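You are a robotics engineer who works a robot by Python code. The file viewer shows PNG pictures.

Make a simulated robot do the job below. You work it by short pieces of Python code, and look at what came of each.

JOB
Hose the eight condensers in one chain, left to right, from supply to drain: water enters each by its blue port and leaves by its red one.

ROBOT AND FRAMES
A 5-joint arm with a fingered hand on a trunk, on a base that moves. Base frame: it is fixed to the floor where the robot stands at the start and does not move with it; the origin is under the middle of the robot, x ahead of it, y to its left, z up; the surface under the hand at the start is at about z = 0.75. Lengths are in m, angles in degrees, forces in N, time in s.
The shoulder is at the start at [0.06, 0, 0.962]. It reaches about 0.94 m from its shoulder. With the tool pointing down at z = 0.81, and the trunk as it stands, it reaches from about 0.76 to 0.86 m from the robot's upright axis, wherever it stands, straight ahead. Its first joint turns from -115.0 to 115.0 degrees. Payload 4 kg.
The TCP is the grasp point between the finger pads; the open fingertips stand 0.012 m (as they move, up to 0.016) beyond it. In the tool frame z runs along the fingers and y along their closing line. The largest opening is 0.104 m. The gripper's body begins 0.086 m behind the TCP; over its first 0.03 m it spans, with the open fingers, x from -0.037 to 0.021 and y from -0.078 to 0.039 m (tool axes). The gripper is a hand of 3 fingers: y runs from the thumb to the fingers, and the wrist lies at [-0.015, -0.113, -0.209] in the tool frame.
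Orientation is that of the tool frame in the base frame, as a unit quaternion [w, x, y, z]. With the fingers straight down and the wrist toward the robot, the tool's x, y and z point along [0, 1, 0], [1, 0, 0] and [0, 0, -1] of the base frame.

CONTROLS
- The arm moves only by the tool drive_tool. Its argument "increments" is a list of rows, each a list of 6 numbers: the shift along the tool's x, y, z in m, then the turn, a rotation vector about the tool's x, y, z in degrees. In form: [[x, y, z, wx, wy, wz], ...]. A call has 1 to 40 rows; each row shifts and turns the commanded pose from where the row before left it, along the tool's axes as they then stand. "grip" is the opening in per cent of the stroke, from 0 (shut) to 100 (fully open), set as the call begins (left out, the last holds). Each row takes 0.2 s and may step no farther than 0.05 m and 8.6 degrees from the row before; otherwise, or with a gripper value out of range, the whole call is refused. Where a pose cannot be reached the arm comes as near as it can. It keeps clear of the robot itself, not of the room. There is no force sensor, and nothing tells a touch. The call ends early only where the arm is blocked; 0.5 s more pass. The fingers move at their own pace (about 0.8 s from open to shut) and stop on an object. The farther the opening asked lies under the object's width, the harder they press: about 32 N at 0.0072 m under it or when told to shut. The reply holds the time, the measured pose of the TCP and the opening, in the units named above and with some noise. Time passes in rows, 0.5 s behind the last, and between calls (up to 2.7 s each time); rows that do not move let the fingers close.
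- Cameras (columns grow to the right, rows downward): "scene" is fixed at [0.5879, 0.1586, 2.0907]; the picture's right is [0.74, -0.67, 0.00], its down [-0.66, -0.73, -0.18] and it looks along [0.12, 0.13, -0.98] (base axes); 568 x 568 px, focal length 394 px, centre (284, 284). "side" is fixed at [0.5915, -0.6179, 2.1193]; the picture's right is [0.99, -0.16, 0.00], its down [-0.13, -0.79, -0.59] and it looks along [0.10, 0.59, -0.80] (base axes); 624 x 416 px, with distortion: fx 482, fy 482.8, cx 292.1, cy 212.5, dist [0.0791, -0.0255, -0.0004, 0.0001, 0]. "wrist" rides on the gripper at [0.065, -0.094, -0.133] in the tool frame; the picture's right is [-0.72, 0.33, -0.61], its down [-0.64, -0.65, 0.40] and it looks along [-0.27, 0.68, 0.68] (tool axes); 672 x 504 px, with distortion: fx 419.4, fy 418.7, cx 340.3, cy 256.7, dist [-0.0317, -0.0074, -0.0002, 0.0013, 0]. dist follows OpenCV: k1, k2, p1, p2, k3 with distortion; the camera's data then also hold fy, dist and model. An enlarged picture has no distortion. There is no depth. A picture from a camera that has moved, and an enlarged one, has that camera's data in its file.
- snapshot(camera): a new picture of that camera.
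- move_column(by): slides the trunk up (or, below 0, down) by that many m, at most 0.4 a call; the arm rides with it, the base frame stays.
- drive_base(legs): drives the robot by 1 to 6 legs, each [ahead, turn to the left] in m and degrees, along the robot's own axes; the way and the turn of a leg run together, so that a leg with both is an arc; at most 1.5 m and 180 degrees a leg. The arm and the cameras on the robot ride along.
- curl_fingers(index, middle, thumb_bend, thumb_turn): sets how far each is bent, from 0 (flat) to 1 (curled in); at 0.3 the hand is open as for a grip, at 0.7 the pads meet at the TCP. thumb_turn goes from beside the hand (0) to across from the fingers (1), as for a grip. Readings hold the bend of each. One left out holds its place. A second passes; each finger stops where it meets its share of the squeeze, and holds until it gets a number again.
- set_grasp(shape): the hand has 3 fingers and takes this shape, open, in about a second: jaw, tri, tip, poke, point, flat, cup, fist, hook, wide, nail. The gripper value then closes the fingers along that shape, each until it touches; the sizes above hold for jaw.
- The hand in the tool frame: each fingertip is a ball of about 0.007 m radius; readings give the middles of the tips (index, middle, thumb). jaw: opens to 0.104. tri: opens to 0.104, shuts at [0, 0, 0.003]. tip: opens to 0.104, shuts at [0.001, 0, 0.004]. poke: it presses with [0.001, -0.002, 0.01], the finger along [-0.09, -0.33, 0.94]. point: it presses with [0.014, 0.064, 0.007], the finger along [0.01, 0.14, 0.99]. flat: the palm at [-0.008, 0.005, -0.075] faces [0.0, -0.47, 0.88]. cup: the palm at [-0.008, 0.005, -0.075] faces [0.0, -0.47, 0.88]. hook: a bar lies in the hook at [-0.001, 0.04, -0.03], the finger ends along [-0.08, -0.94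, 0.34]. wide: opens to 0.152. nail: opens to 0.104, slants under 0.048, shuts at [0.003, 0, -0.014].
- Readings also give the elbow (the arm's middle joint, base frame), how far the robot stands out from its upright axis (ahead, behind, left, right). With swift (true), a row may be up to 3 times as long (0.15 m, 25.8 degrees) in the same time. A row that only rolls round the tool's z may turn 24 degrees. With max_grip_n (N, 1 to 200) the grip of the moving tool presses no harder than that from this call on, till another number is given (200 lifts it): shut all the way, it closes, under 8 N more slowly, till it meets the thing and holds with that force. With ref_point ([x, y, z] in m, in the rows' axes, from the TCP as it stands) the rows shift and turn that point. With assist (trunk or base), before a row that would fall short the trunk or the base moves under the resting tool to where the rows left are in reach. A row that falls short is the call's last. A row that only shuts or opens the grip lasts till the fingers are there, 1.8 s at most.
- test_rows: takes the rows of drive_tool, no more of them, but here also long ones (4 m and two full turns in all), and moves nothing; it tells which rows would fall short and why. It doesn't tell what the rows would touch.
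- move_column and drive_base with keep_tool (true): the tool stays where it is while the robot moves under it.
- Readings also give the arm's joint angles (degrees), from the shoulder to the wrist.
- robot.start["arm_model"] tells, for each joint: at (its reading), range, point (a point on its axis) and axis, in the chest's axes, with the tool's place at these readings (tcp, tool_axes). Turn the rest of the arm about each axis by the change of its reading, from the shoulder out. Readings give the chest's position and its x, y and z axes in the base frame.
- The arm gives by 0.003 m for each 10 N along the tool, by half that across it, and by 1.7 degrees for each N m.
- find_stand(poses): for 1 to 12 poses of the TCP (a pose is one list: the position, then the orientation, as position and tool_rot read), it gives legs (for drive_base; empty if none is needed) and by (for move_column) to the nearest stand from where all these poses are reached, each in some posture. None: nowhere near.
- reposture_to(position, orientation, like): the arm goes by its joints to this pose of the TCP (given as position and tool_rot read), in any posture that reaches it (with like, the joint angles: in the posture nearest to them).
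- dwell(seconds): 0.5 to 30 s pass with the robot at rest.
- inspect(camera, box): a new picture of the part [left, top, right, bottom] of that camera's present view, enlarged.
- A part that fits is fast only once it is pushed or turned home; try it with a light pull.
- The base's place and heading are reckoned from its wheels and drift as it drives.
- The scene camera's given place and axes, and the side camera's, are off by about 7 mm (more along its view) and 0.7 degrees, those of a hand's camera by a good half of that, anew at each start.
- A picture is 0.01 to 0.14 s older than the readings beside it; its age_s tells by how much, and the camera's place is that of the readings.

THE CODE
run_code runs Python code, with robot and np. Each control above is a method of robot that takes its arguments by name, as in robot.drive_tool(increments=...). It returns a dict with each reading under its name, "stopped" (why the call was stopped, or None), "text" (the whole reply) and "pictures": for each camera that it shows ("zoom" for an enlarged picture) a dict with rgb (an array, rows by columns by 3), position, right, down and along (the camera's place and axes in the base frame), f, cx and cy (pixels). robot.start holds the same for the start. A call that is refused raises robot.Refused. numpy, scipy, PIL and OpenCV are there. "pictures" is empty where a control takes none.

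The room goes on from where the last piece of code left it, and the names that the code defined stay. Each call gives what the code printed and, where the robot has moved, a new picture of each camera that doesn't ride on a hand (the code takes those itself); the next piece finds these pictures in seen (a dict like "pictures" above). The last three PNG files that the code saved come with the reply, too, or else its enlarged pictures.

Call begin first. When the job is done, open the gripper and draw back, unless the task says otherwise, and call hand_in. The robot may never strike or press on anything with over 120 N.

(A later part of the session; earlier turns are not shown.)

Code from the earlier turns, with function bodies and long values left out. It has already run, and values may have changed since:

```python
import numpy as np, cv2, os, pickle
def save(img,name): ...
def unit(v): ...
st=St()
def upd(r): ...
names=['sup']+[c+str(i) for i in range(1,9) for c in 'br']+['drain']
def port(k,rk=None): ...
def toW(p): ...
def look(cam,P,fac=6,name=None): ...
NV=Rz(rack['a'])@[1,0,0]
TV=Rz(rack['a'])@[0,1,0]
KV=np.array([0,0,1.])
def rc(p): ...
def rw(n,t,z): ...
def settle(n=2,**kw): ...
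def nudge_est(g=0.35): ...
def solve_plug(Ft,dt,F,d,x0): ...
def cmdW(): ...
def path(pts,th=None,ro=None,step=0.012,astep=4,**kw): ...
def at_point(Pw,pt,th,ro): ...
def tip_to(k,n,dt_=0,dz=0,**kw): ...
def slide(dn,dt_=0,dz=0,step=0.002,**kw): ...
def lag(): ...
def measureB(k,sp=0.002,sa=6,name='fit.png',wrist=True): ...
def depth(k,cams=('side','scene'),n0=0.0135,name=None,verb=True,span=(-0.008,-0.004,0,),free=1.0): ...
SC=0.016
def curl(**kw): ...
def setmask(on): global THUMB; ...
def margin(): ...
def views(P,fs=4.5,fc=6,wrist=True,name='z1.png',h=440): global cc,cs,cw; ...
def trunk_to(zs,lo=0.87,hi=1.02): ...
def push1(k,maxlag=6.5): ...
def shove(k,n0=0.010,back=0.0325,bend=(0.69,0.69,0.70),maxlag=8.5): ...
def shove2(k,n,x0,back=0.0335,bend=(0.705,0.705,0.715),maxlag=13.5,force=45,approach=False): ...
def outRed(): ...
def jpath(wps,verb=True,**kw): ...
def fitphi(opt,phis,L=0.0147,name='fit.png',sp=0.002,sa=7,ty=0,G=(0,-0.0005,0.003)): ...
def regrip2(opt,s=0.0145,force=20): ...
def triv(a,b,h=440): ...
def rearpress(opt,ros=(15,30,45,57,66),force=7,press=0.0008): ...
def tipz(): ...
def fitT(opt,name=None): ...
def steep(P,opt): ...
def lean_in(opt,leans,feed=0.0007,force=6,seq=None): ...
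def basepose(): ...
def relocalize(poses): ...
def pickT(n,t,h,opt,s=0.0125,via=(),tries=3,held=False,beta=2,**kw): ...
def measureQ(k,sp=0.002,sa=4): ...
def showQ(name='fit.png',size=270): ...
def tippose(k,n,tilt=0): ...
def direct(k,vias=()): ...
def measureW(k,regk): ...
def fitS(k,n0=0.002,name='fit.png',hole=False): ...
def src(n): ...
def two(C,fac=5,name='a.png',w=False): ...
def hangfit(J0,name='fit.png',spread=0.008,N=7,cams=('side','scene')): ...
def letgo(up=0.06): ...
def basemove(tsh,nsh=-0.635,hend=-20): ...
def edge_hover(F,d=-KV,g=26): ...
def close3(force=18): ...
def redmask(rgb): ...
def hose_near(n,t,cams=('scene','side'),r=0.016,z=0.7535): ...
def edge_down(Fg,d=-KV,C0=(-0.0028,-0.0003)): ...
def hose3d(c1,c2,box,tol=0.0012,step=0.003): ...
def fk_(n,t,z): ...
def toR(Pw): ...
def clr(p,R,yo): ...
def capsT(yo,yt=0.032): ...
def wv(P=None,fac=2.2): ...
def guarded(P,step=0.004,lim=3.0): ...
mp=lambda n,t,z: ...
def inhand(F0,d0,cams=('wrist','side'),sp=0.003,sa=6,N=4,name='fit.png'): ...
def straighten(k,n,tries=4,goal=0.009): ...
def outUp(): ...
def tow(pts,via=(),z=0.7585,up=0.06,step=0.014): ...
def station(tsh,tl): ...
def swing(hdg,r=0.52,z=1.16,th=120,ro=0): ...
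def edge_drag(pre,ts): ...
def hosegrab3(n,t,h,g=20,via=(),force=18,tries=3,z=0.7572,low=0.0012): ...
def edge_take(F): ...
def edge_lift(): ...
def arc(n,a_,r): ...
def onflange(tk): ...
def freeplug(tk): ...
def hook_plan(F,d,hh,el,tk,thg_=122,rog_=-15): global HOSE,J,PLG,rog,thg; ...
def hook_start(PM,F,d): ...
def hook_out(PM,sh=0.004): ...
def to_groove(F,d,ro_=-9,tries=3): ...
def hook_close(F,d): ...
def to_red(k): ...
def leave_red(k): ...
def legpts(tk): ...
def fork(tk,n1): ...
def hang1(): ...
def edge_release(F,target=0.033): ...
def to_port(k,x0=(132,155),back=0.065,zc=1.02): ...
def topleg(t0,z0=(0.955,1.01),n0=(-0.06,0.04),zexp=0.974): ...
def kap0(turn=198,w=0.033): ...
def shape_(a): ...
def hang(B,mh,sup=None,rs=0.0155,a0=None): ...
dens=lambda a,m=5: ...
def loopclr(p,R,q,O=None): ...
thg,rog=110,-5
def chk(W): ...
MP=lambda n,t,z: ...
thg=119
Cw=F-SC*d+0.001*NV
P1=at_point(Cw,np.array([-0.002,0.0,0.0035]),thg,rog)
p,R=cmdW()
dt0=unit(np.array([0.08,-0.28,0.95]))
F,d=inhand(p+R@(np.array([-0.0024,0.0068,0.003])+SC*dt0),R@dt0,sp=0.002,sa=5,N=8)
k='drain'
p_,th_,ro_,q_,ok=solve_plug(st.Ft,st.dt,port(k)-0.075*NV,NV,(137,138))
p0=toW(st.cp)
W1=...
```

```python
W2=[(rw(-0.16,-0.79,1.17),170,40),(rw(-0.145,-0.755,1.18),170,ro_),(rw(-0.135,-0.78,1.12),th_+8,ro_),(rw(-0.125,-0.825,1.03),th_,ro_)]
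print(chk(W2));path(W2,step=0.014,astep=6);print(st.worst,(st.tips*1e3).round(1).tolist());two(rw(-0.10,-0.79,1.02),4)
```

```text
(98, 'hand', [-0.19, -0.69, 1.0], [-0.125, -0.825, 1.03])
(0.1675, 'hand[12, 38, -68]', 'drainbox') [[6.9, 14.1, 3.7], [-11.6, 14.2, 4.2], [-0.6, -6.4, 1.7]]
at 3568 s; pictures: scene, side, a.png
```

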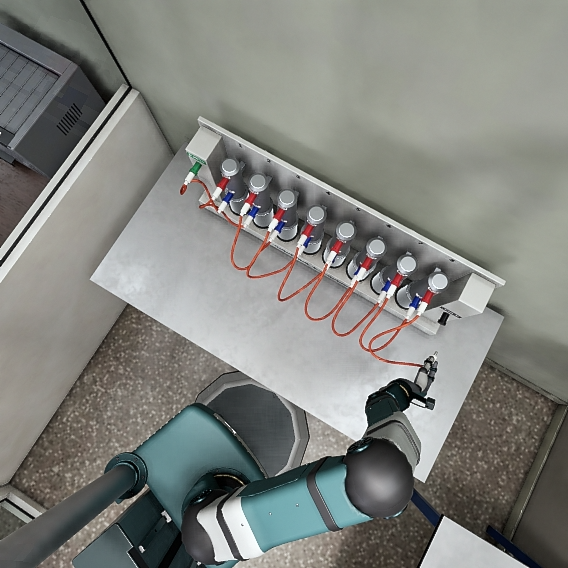

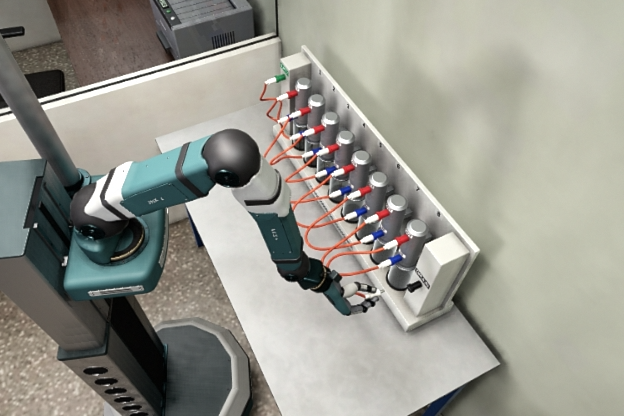

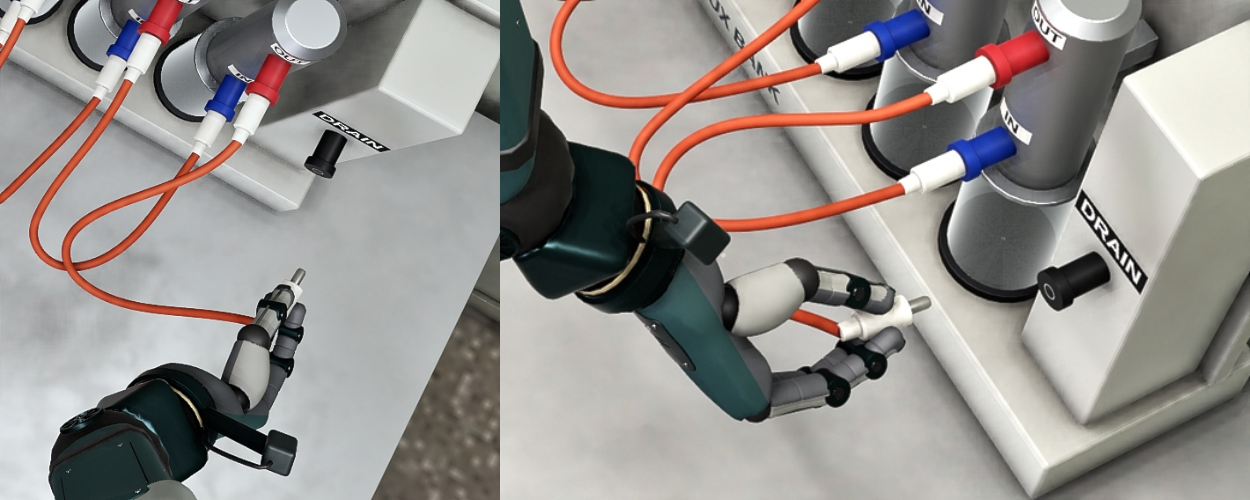

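```python
print(chk([(p_,th_,ro_)]));path([(p_,th_,ro_)],step=0.012);settle(1);nudge_est(0.4)
measureB(k,sp=0.002,sa=5,name='fit2.png');print(margin())
def ringview(k,cams=('side','scene','wrist')):
    L=[]
    for cn in cams:
        c=look(cn,port(k),7 if cn!='wrist' else 4);im=c['rgb'].copy();a=np.linspace(0,2*np.pi,24,endpoint=False)
        P=np.vstack([port(k)+r*(np.cos(a)[:,None]*TV+np.sin(a)[:,None]*KV) for r in (0.0045,0.012)]);D=P-c['position'];zz=D@c['along'];u=D@c['right']/zz*c['f']+c['cx'];v=D@c['down']/zz*c['f']+c['cy']
        h=int(max(np.ptp(u),np.ptp(v))*0.9)+2;u0,v0=int(u.mean())-h,int(v.mean())-h;im=cv2.copyMakeBorder(im,300,300,300,300,cv2.BORDER_CONSTANT)[v0+300:v0+300+2*h,u0+300:u0+300+2*h];s=400/(2*h);im=cv2.resize(im,(400,400),interpolation=cv2.INTER_CUBIC)
        for x,y in zip(u,v): cv2.circle(im,(int((x-u0+0.5)*s),int((y-v0+0.5)*s)),1,(0,255,0),-1)
        L.append(im)
    save(np.hstack(L),'a.png')
ringview(k)
```

```text
(50, 'hand', [-0.17, -0.71, 0.98], [-0.093, -0.826, 0.958])
t 3569.8 score 72/108 tip (n,t,z) [-60.8  -1.4   1.7] rear (t,z) [1.9 1.3] dir [-3.6  0.4] | hand C [-1.7  5.9  4.5] beta 76.2 psi -11.6 gap 0.0061
inside 5.5 mm, to index 11.8 middle 12.5 thumb 12.6, middle ahead -2.5, pinch behind face 15.9
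at 3570 s; pictures: scene, side, fit2.png, a.png
```

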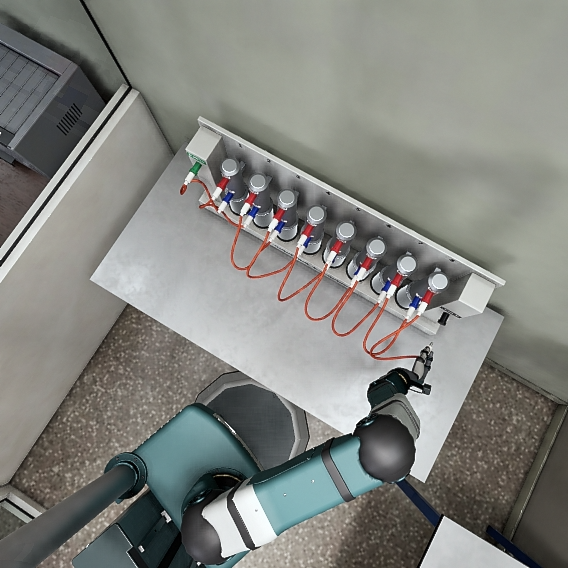

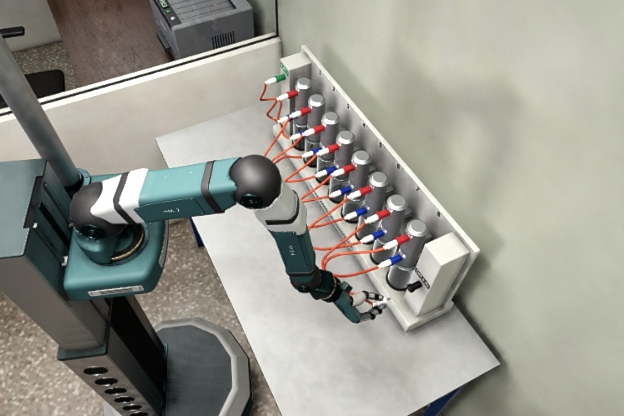

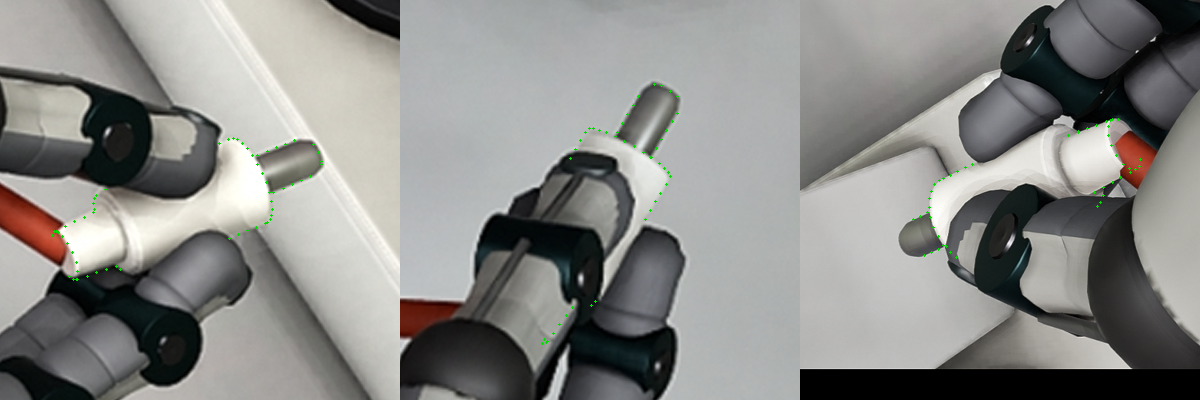

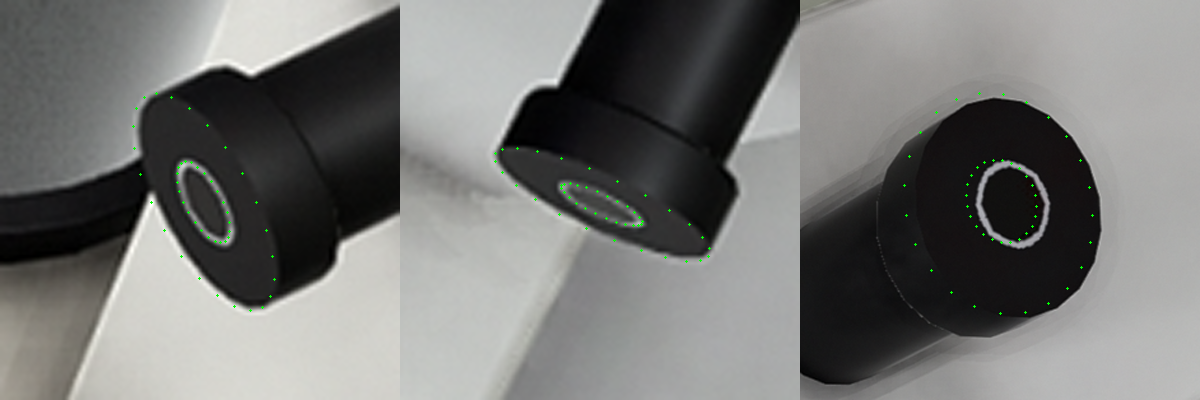

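```python
tip_to(k,-0.025,step=0.012);print(st.cth,st.cro);measureB(k,sp=0.0015,sa=3,name='fit2.png');print(margin())
if st.sw<45: raise ValueError('poor measure')
n=push1(k,maxlag=4.5);print(n)
if 0.003<n<0.0085: n=straighten(k,n,tries=3)
print(n,(st.tips*1e3).round(1).tolist());two(port(k)-0.05*NV+0.02*KV+0.03*TV,fac=4.5)
```

```text
131.43288421006426 130.1814114137792
t 3571.0 score 77/104 tip (n,t,z) [-24.6  -0.7  -1.4] rear (t,z) [-0.6 -1.9] dir [-0.1  0.5] | hand C [-2.1  7.5  5.3] beta 75.7 psi -12.0 gap 0.0061
inside 6.5 mm, to index 11.2 middle 11.1 thumb 14.4, middle ahead -2.7, pinch behind face 16.2
t 3572.0 score 80/112 tip (n,t,z) [-5.3 -0.2 -0. ] rear (t,z) [-0.2  2.6] dir [ 0.  -2.9] | hand C [-1.3  6.7  3.7] beta 78.6 psi -9.6 gap 0.0061
t 3572.6 score 74/105 tip (n,t,z) [-2.7  0.2  0.2] rear (t,z) [ 0.  -1.5] dir [0.2 1.9] | hand C [-1.8  7.2  4.2] beta 76.7 psi -11.3 gap 0.006
t 3574.0 score 65/91 tip (n,t,z) [3.8 0.  0.4] rear (t,z) [-0.7 -1.3] dir [0.8 1.9] | hand C [-1.6  7.3  2.4] beta 76.6 psi -11.4 gap 0.0058
   lag [-2.1 -0.8  0.6] [-0.4 -0.4  0.1]
   8.5 [-4.1 -0.3  0.8]   9.0 [-5.3 -0.6  0.7]
  depth drain score 47 tip (n,t,z) [9.1 0.1 0.4] rear (t,z) [-1.3 -1.2] dir [1.6 1.7] lag [-5.3 -0.6  0.7] [-0.5 -0.3 -0.3]
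0.009015086963888452
0.009015086963888452 [[6.9, 14.1, 3.7], [-10.9, 14.9, 5.0], [-1.1, -4.8, 0.7]]
at 3576 s; pictures: scene, side, fit2.png, fit.png, a.png
```

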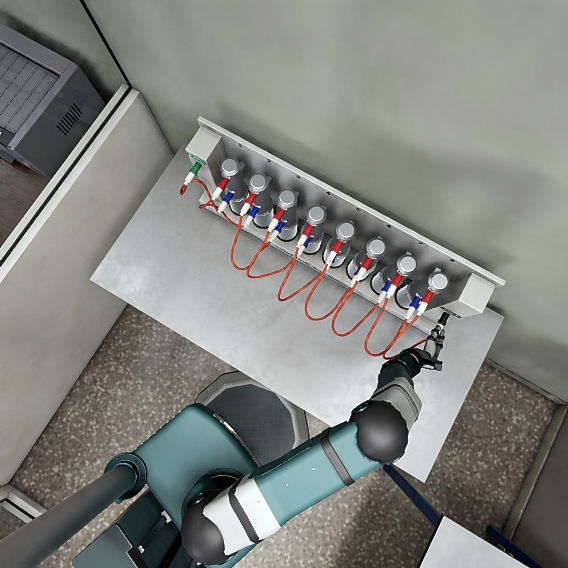

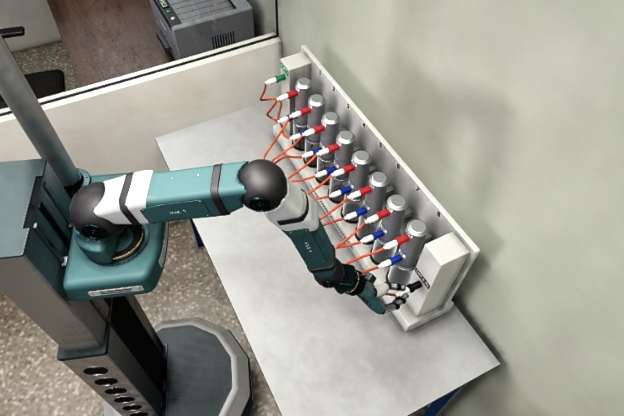

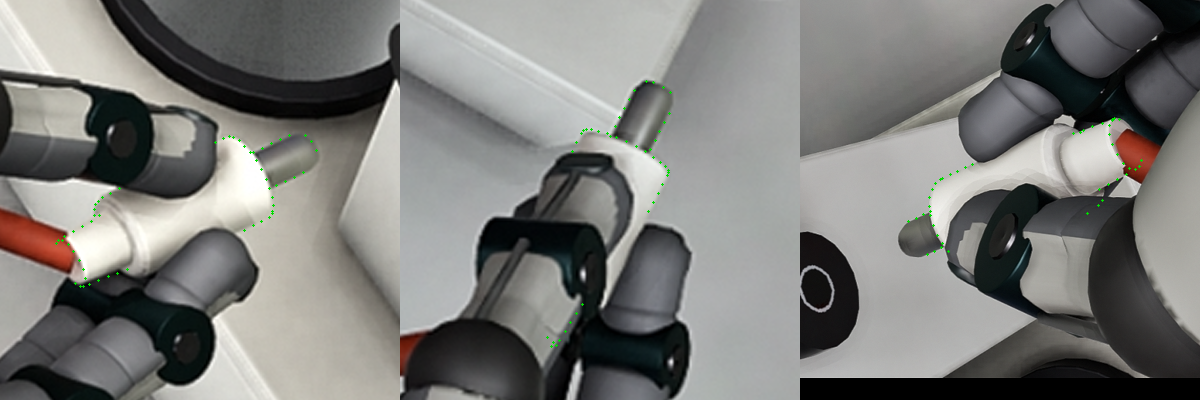

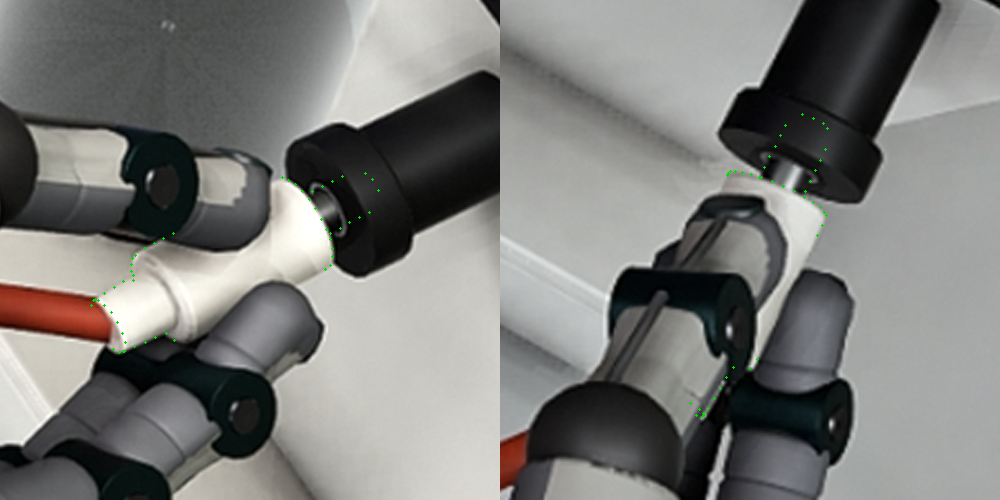

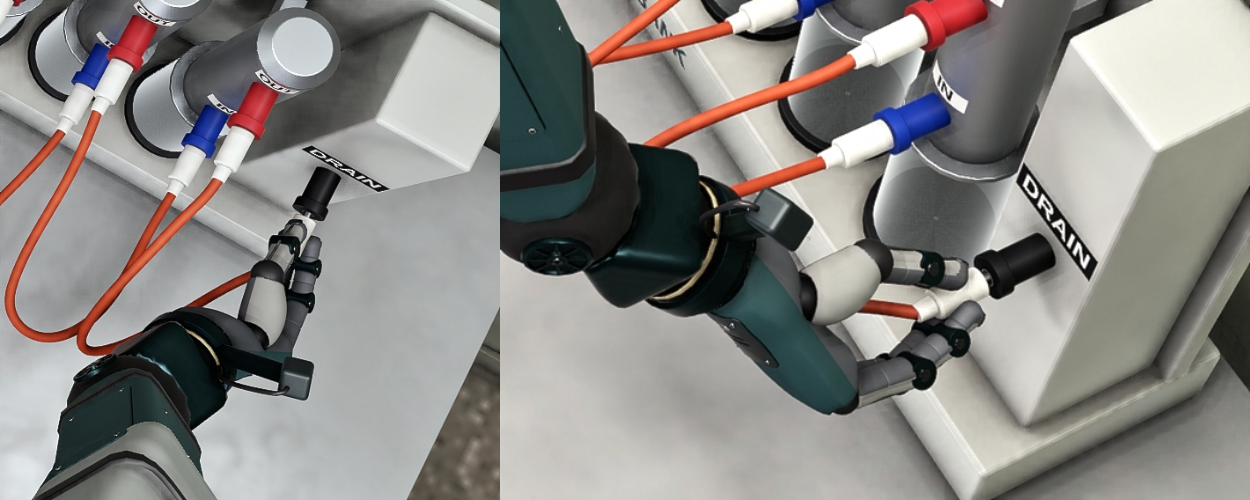

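```python
curl(index=0.56,middle=0.55,thumb_bend=0.60)
n=depth(k,n0=n,span=(0,),verb=True)
n=shove2(k,n,(st.cth,st.cro),maxlag=14.5);print(n,st.cth,st.cro)
```

```text
curl {'index': 0.56, 'middle': 0.55, 'thumb_bend': 0.6} [0.56, 0.55, 0.6, 1.0] [[5.4, 26.1, 3.7], [-9.9, 27.4, 4.0], [-3.8, -21.1, 3.8]] gap 0.0325 None
  depth drain score 99 tip (n,t,z) [ 9.3  0.1 -0.4] rear (t,z) [-1.3 -0.9] dir [1.6 0.6] lag [-0.3  0.1  1.4] [-0.3 -0.5 -0.5]
   curl {'index': 0.705, 'middle': 0.705, 'thumb_bend': 0.715} [0.67, 0.66, 0.7, 1.0] [[5.7, 8.6, 5.0], [-11.5, 10.1, 4.9], [-2.1, -6.0, 2.2]] gap 0.0018 None
   lag [-0.4  0.1  0.5] [-1.1 -0.3  0.9]
   9.2 [-3.1 -0.4  0.3]   9.4 [-5.3 -0.4  0.4]   10.4 [-7.1  1.8  0.6]   14.3 [-3.9  0.6  0.9]   14.5 [-5.8 -0.1  0.5]   14.4 [-7.4 -0.3  1. ][[6.3, 5.3, 4.3], [-10.7, 9.1, 3.8], [3.7, -5.9, 1.9]]
   curl {'index': 0.56, 'middle': 0.56, 'thumb_bend': 0.56} [0.56, 0.56, 0.57, 1.0] [[6.0, 25.0, 4.0], [-11.6, 25.2, 3.7], [-1.4, -25.9, 2.6]] gap 0.0368 None
  depth drain score 125 tip (n,t,z) [14.3  0.1 -0.1] rear (t,z) [ 0.1 -0.7] dir [-0.   0.6] lag [0.9 0.9 0.9] [-0.2 -0.4 -0.4]
0.014297764391330974 121.62732675228817 134.00944884169505
at 3587 s; pictures: scene, side, fit2.png, fit.png
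```

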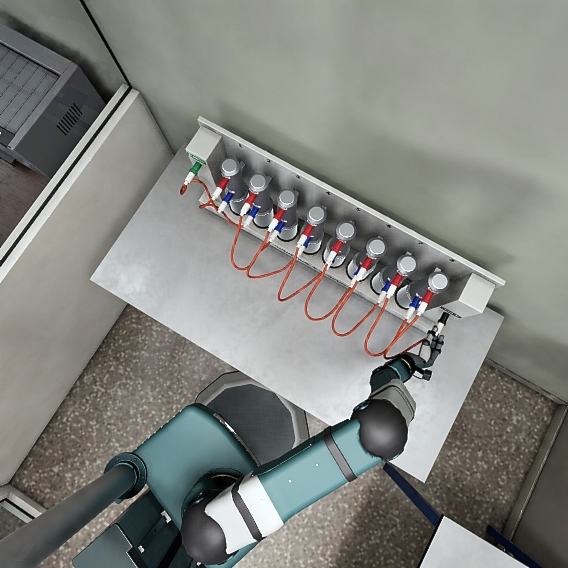

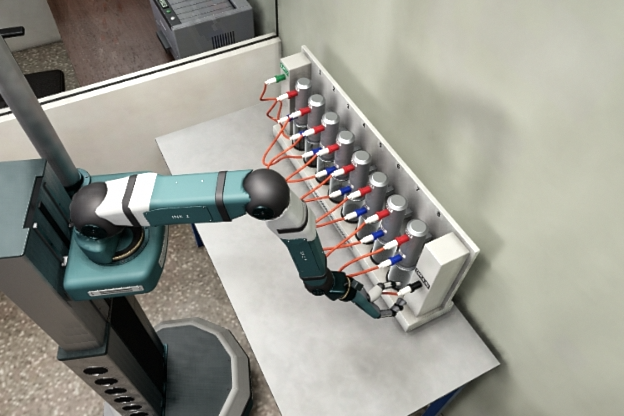

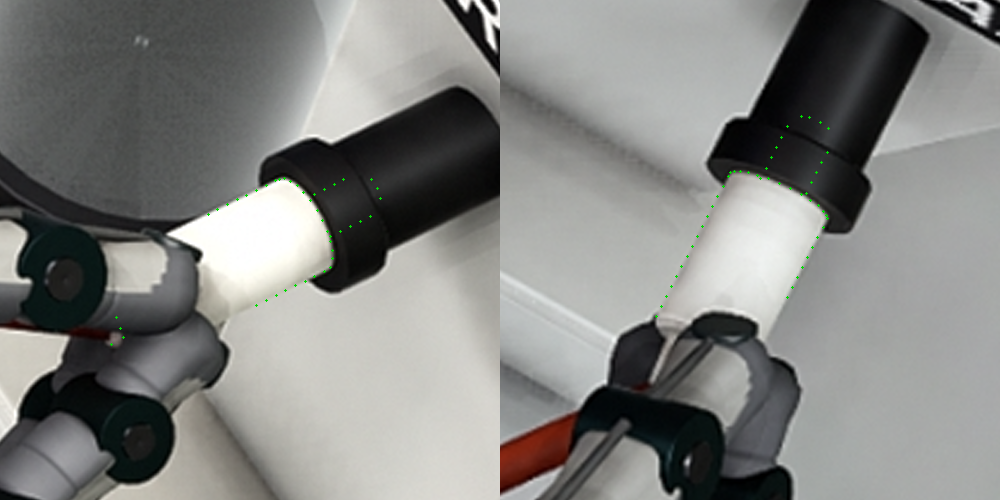

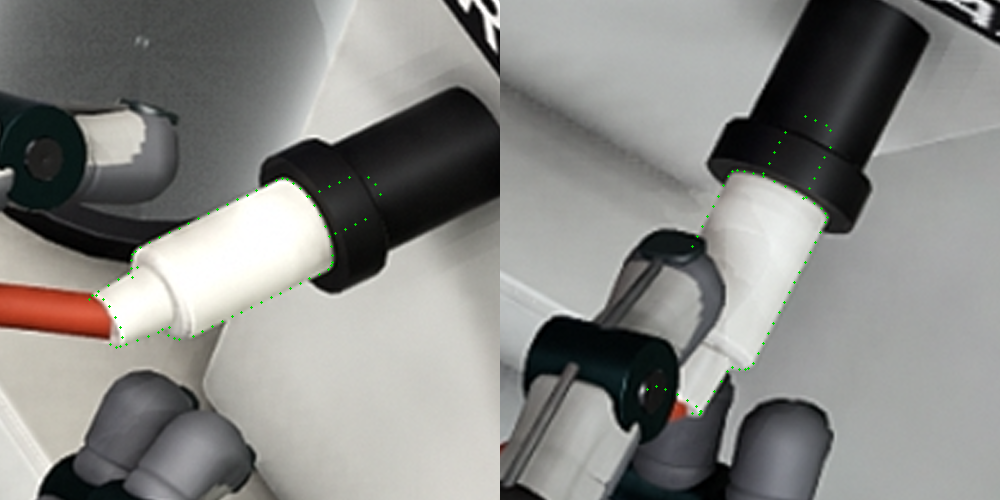

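```python
p0=toW(st.cp);m0=st.margin;st.margin=-0.02
try: path([p0-0.015*NV-0.010*TV-0.003*KV,p0-0.04*NV-0.045*TV-0.005*KV,p0-0.10*NV-0.09*TV+0.03*KV],step=0.012)
finally: st.margin=m0
st.occ=False;W=[(rw(-0.24,-0.93,1.04),135,70),(rw(-0.30,-0.92,1.04),128,0)];print(chk(W));path(W,step=0.03,astep=8,grip=100,max_grip_n=15)
upd(robot.dwell(seconds=2))
res={}
for kk in names: res[kk]=depth(kk,span=(0,-0.004),verb=False);print(kk,'%.1f'%(res[kk]*1e3),'score %.0f'%st.sw)
```

```text
(135, 'hand', [-0.19, -0.69, 1.0], [-0.145, -0.919, 0.988])
sup 13.8 score 144
b1 13.8 score 116
r1 14.1 score 148
b2 14.0 score 116
r2 13.9 score 156
b3 13.7 score 125
r3 13.7 score 151
b4 14.1 score 110
r4 14.0 score 158
b5 14.1 score 133
r5 13.9 score 164
b6 13.7 score 121
r6 14.2 score 148
b7 14.3 score 139
r7 14.0 score 171
b8 14.2 score 133
r8 14.0 score 173
drain 14.4 score 128
at 3633 s; pictures: scene, side, 5766_zoom.png, 5767_zoom.png, 5768_zoom.png
```

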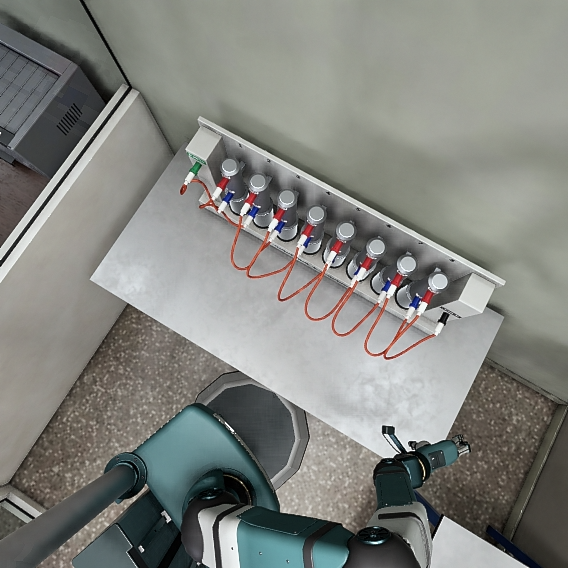

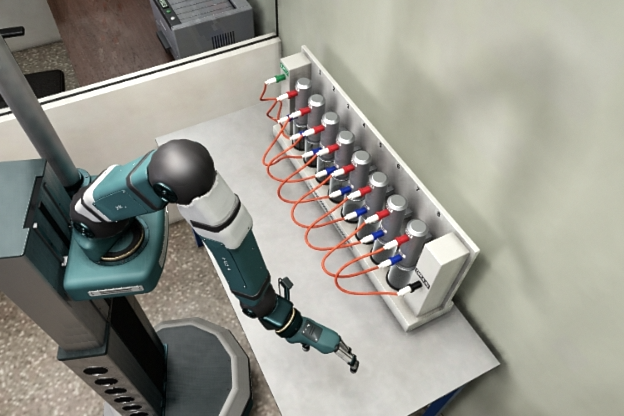

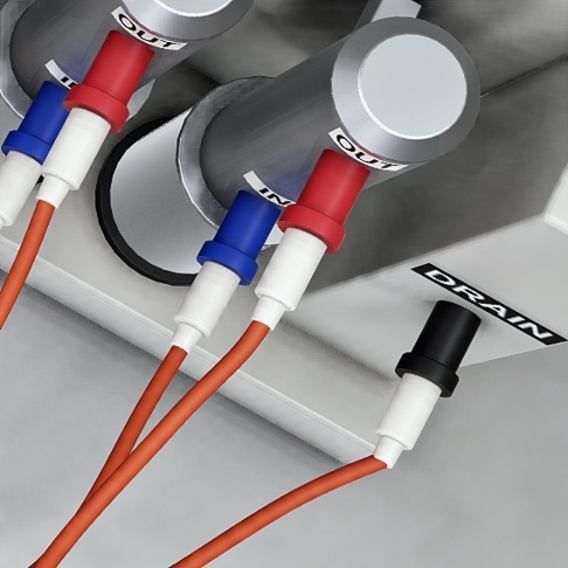

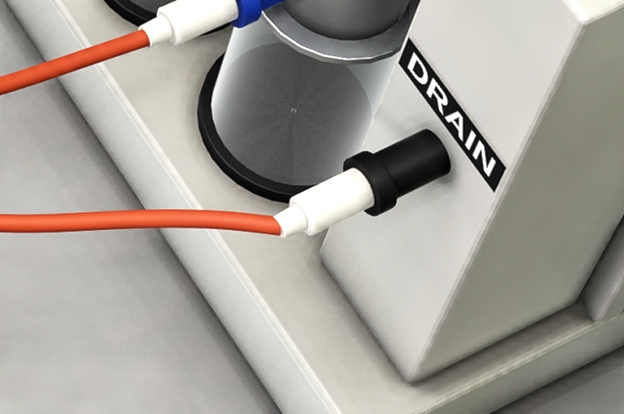

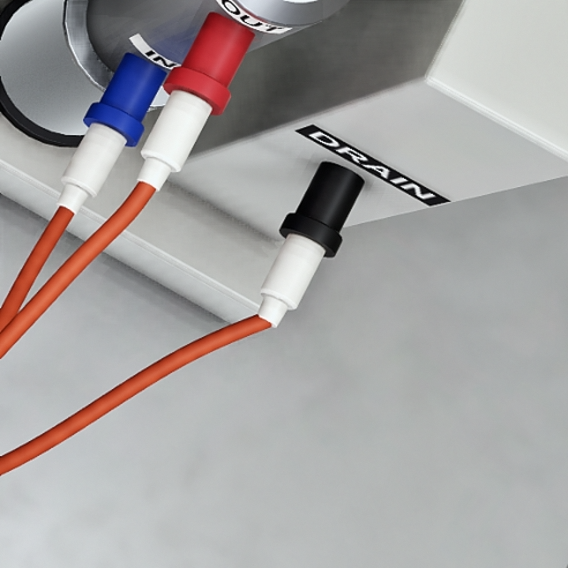

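```python
views(rw(-0.06,-0.12,0.99),fs=4.2,fc=4.2,wrist=False,name='a.png',h=600)
views(rw(-0.07,-0.42,0.99),fs=3.6,fc=4.0,wrist=False,name='b.png',h=600)
views(rw(-0.07,-0.69,0.99),fs=3.4,fc=4.0,wrist=False,name='z1.png',h=600)
print(st.r.get('opening'),(st.tips*1e3).round(1).tolist(),rc(toW(st.cp)))
```

```text
None [[5.8, 59.0, 2.9], [-10.8, 58.0, 3.8], [-0.1, -59.8, 1.8]] [-0.3  -0.92  1.04]
at 3637 s; pictures: a.png, b.png, z1.png
```

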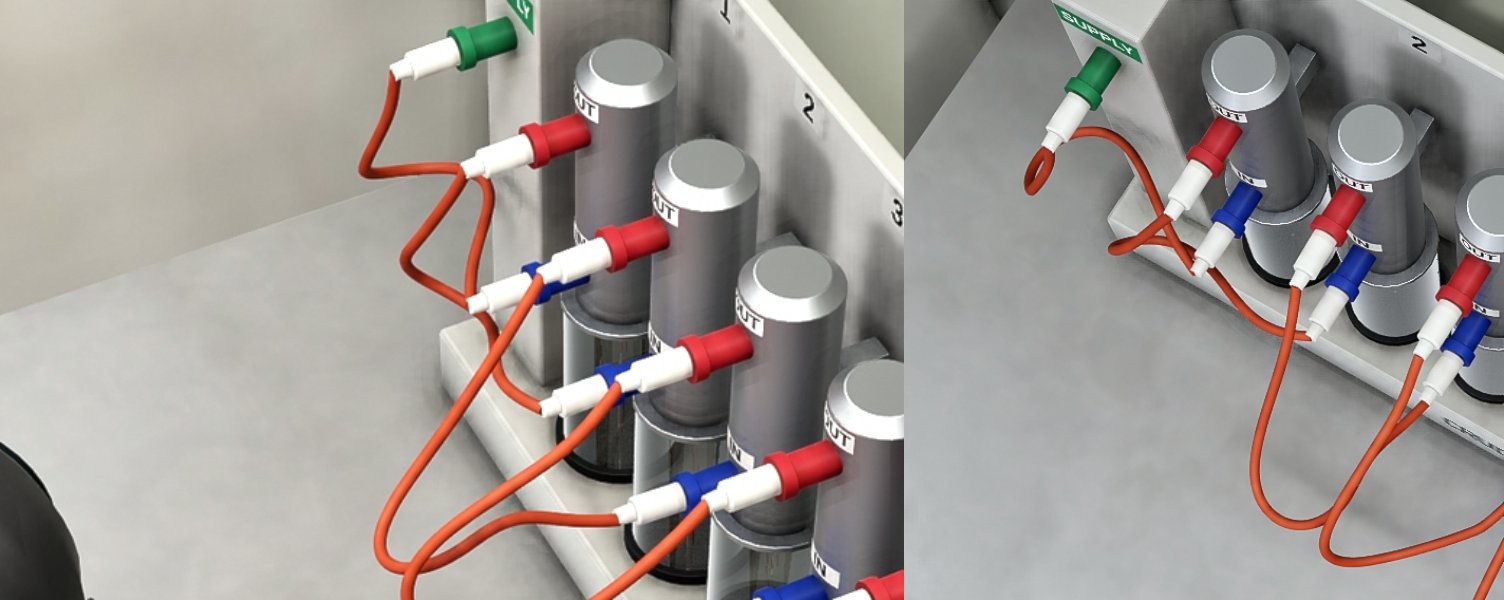

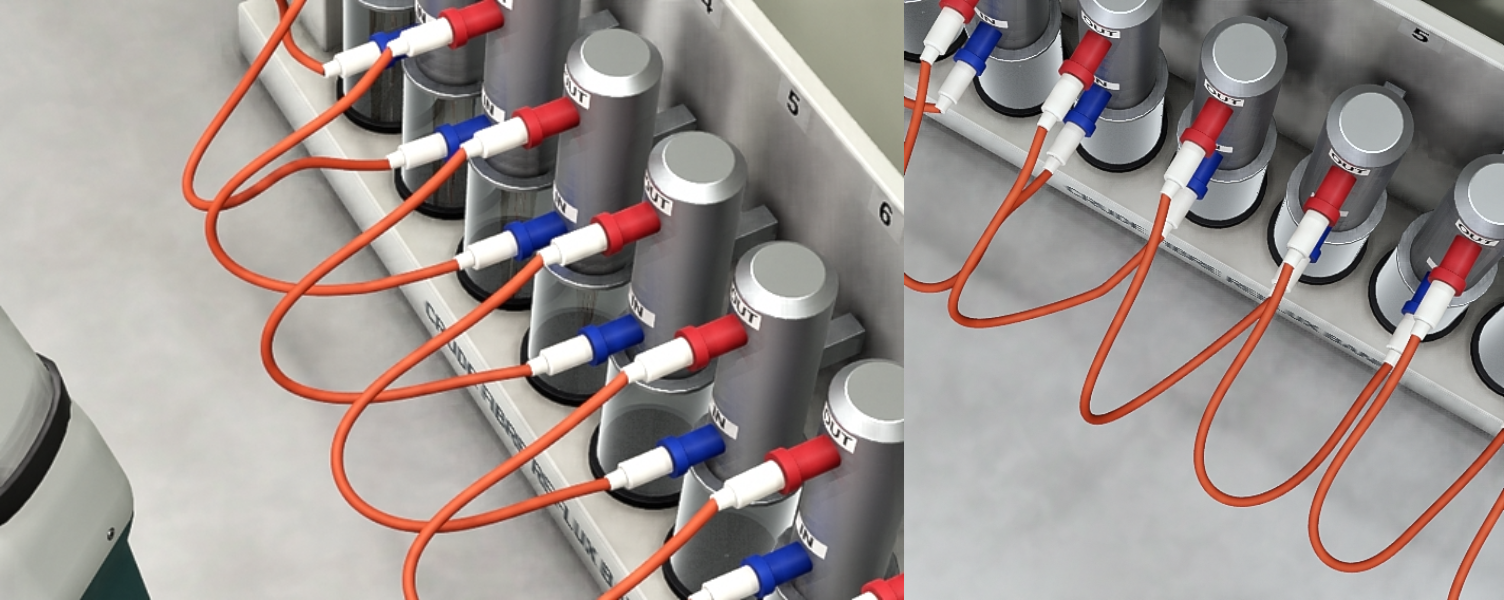

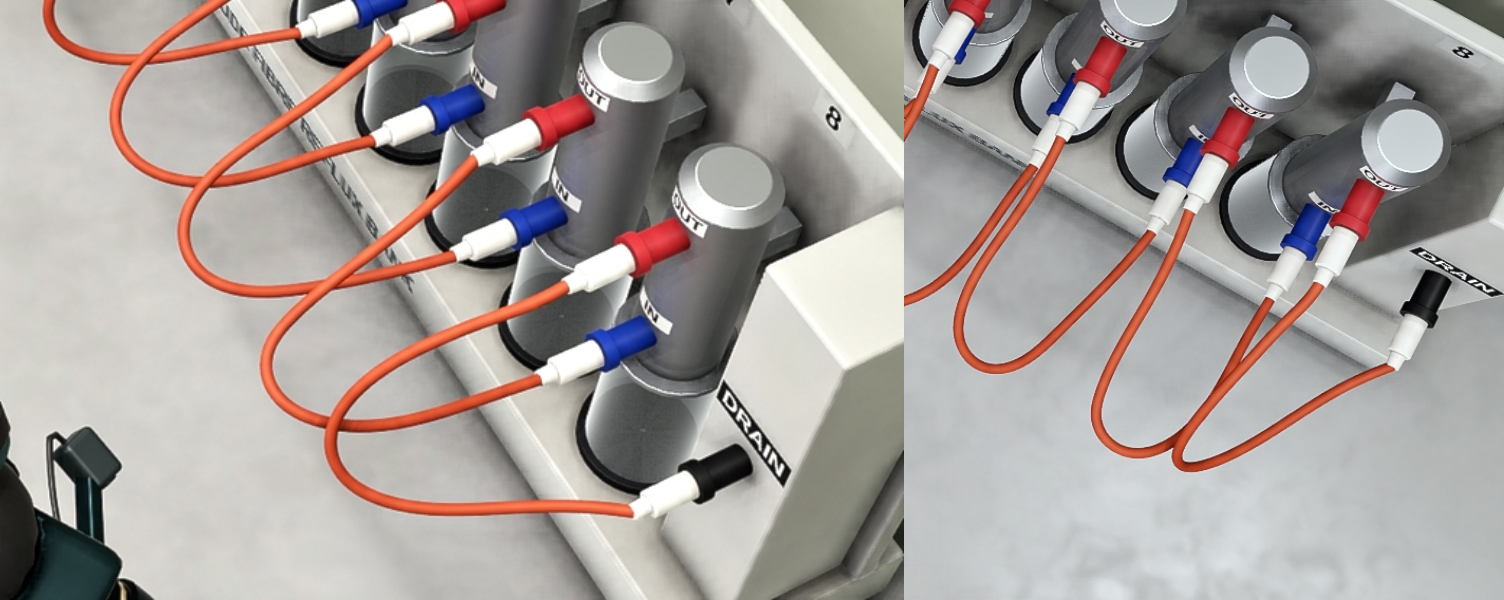

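```python
k='drain';dt0=unit(np.array([0.03,-0.15,1.]));Ft0=np.array([-0.002,0.002,0.004])+0.022*dt0
p_,th_,ro_,q_,ok=solve_plug(Ft0,dt0,port(k),NV,(128,133));print(round(th_),round(ro_),ok)
W=[(rw(-0.24,-0.93,1.04),135,70),(p_-0.11*NV-0.08*TV+0.03*KV,th_,ro_),(p_-0.04*NV-0.04*TV-0.004*KV,th_,ro_)];print(chk(W))
path(W,step=0.025,astep=8,grip=36,max_grip_n=12);settle(1);nudge_est(0.5)
m0=st.margin;st.margin=-0.02;st.occ=True
try:
    ok=guarded(p_-0.012*NV-0.008*TV-0.002*KV,0.01,3) and guarded(p_,0.005,3);l0=lag()[0];print(ok,l0)
    if ok:
        curl(index=0.68,middle=0.68,thumb_bend=0.70);l1=lag()[0];print('gripped',l1)
        for i in range(2):
            slide(-0.0012,step=0.002);upd(robot.dwell(seconds=0.5));print('pull',lag()[0],'%.1f'%(1e3*depth(k,span=(0,-0.003),verb=False)),(st.tips*1e3).round(1).tolist())
        slide(0.0024,step=0.002);curl(index=0.56,middle=0.56,thumb_bend=0.56);depth(k,span=(0,-0.003),name='fit.png')
finally: st.margin=m0
```

```text
128 137 True
(63, 'hand', [-0.16, -0.72, 0.97], [-0.066, -0.868, 0.95])
True [0.8 0.5 1.4]
   curl {'index': 0.68, 'middle': 0.68, 'thumb_bend': 0.7} [0.64, 0.64, 0.69, 1.0] [[7.6, 13.2, 4.9], [-10.8, 13.5, 5.6], [1.0, -10.2, 4.4]] gap 0.0086 None
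gripped [0.3 0.9 1.5]
pull [ 1.  -0.5  1. ] 14.4 [[6.9, 9.8, 4.8], [-11.4, 13.3, 4.9], [0.3, -10.0, 4.0]]
pull [ 1.9 -0.4  0.9] 14.3 [[6.9, 9.8, 4.8], [-11.8, 13.4, 6.2], [0.3, -10.0, 4.0]]
   curl {'index': 0.56, 'middle': 0.56, 'thumb_bend': 0.56} [0.58, 0.56, 0.56, 1.0] [[5.8, 22.4, 4.7], [-10.7, 24.2, 3.9], [-4.0, -25.4, 3.1]] gap 0.0334 None
  depth drain score 108 tip (n,t,z) [14.3  0.  -0.3] rear (t,z) [ 0.1 -1.4] dir [-0.1  1.2] lag [ 0.  -0.2 -0.6] [-0.3 -0.3  0. ]
at 3654 s; pictures: scene, side, fit.png
```

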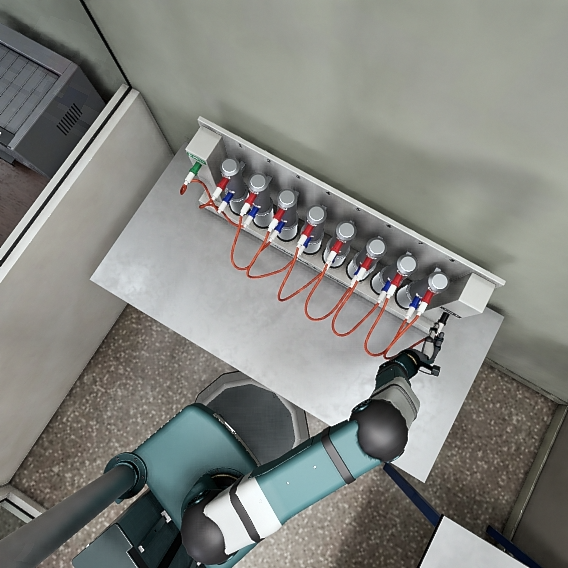

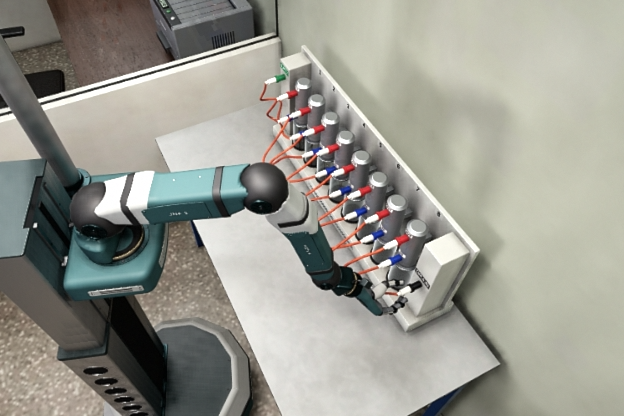

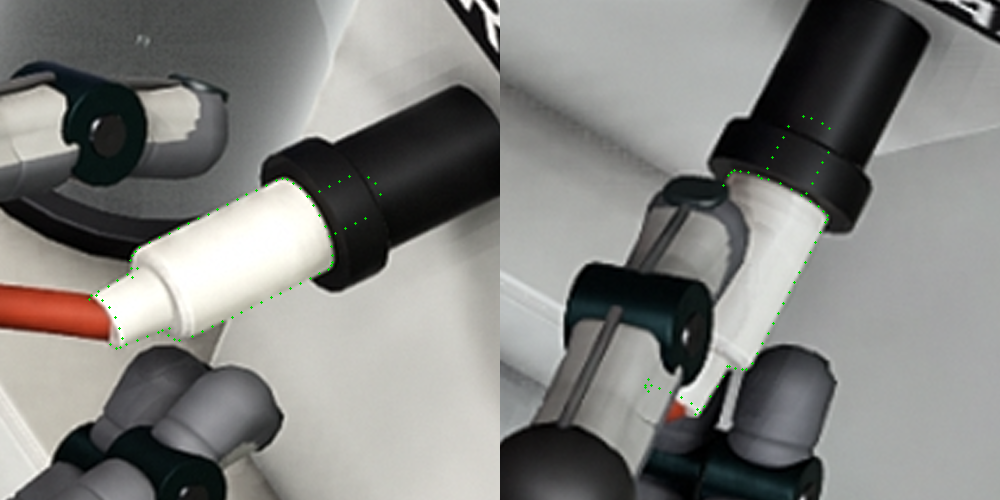

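```python
p0=toW(st.cp);m0=st.margin;st.margin=-0.02
try: path([p0-0.018*NV-0.012*TV-0.003*KV,p0-0.045*NV-0.045*TV-0.005*KV,p0-0.11*NV-0.09*TV+0.03*KV],step=0.012)
finally: st.margin=m0
st.occ=False;path([(rw(-0.24,-0.93,1.04),135,70),(rw(-0.32,-0.92,1.05),128,0)],step=0.03,astep=8,grip=100,max_grip_n=15)
upd(robot.dwell(seconds=10))
print({kk:round(float(depth(kk,span=(0,),verb=False))*1e3,1) for kk in names});print((st.tips*1e3).round(1).tolist())
views(rw(-0.06,-0.41,0.98),fs=1.9,fc=1.7,wrist=False,name='z1.png',h=600)
```

```text
{'sup': 13.8, 'b1': 13.8, 'r1': 14.1, 'b2': 14.0, 'r2': 13.9, 'b3': 13.7, 'r3': 13.7, 'b4': 14.1, 'r4': 14.0, 'b5': 14.0, 'r5': 13.9, 'b6': 13.7, 'r6': 14.2, 'b7': 14.3, 'r7': 14.0, 'b8': 14.2, 'r8': 14.0, 'drain': 14.3}
[[5.5, 59.9, 2.8], [-11.0, 59.2, 4.1], [0.2, -60.7, 1.7]]
at 3672 s; pictures: scene, side, z1.png
```

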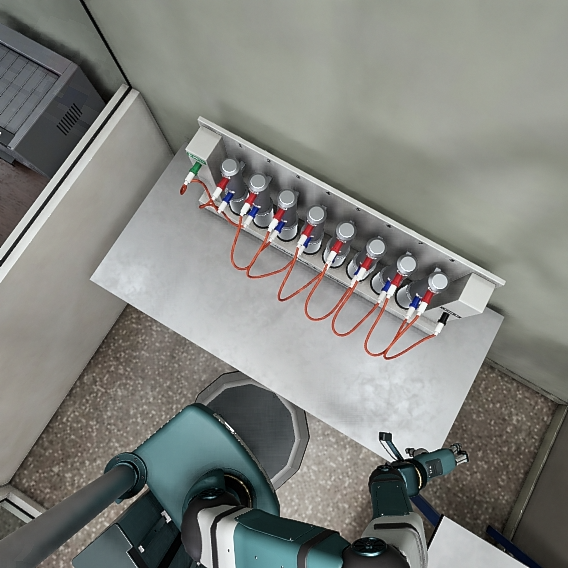

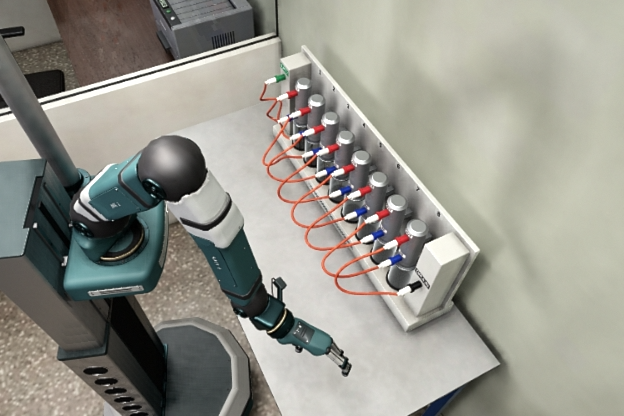

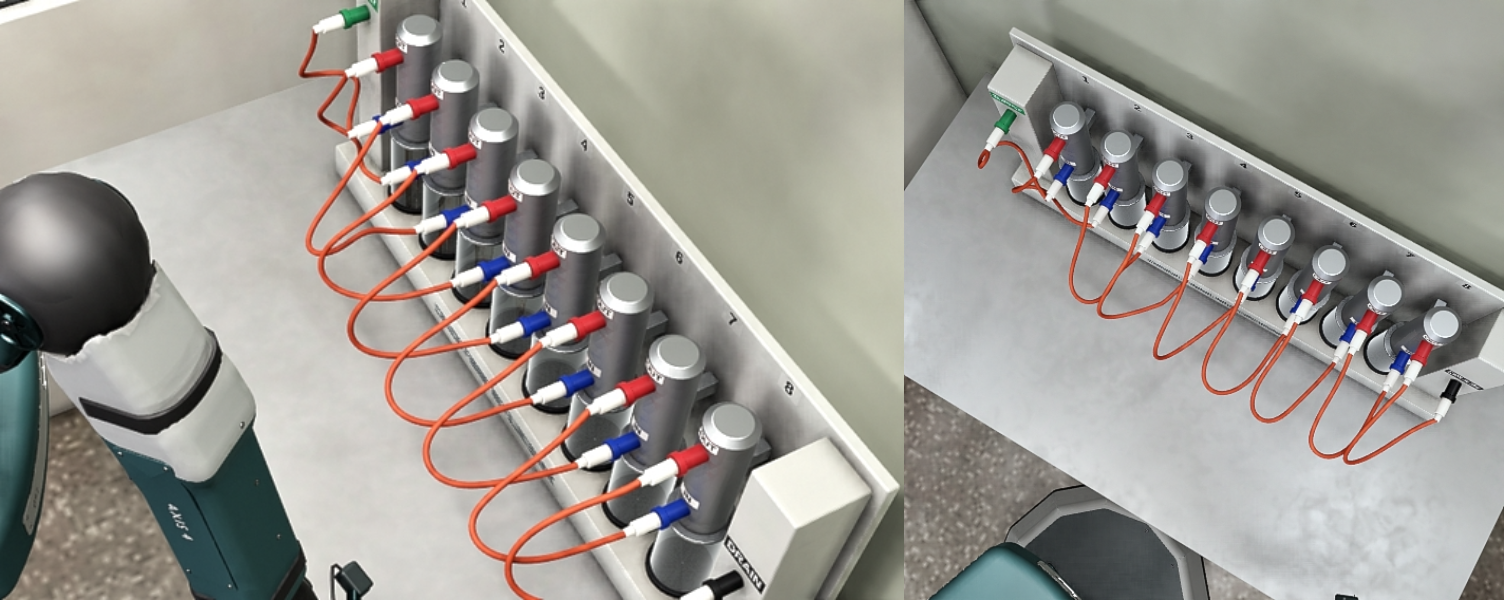

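Request:
hand_in()

```text
Handed in.
```

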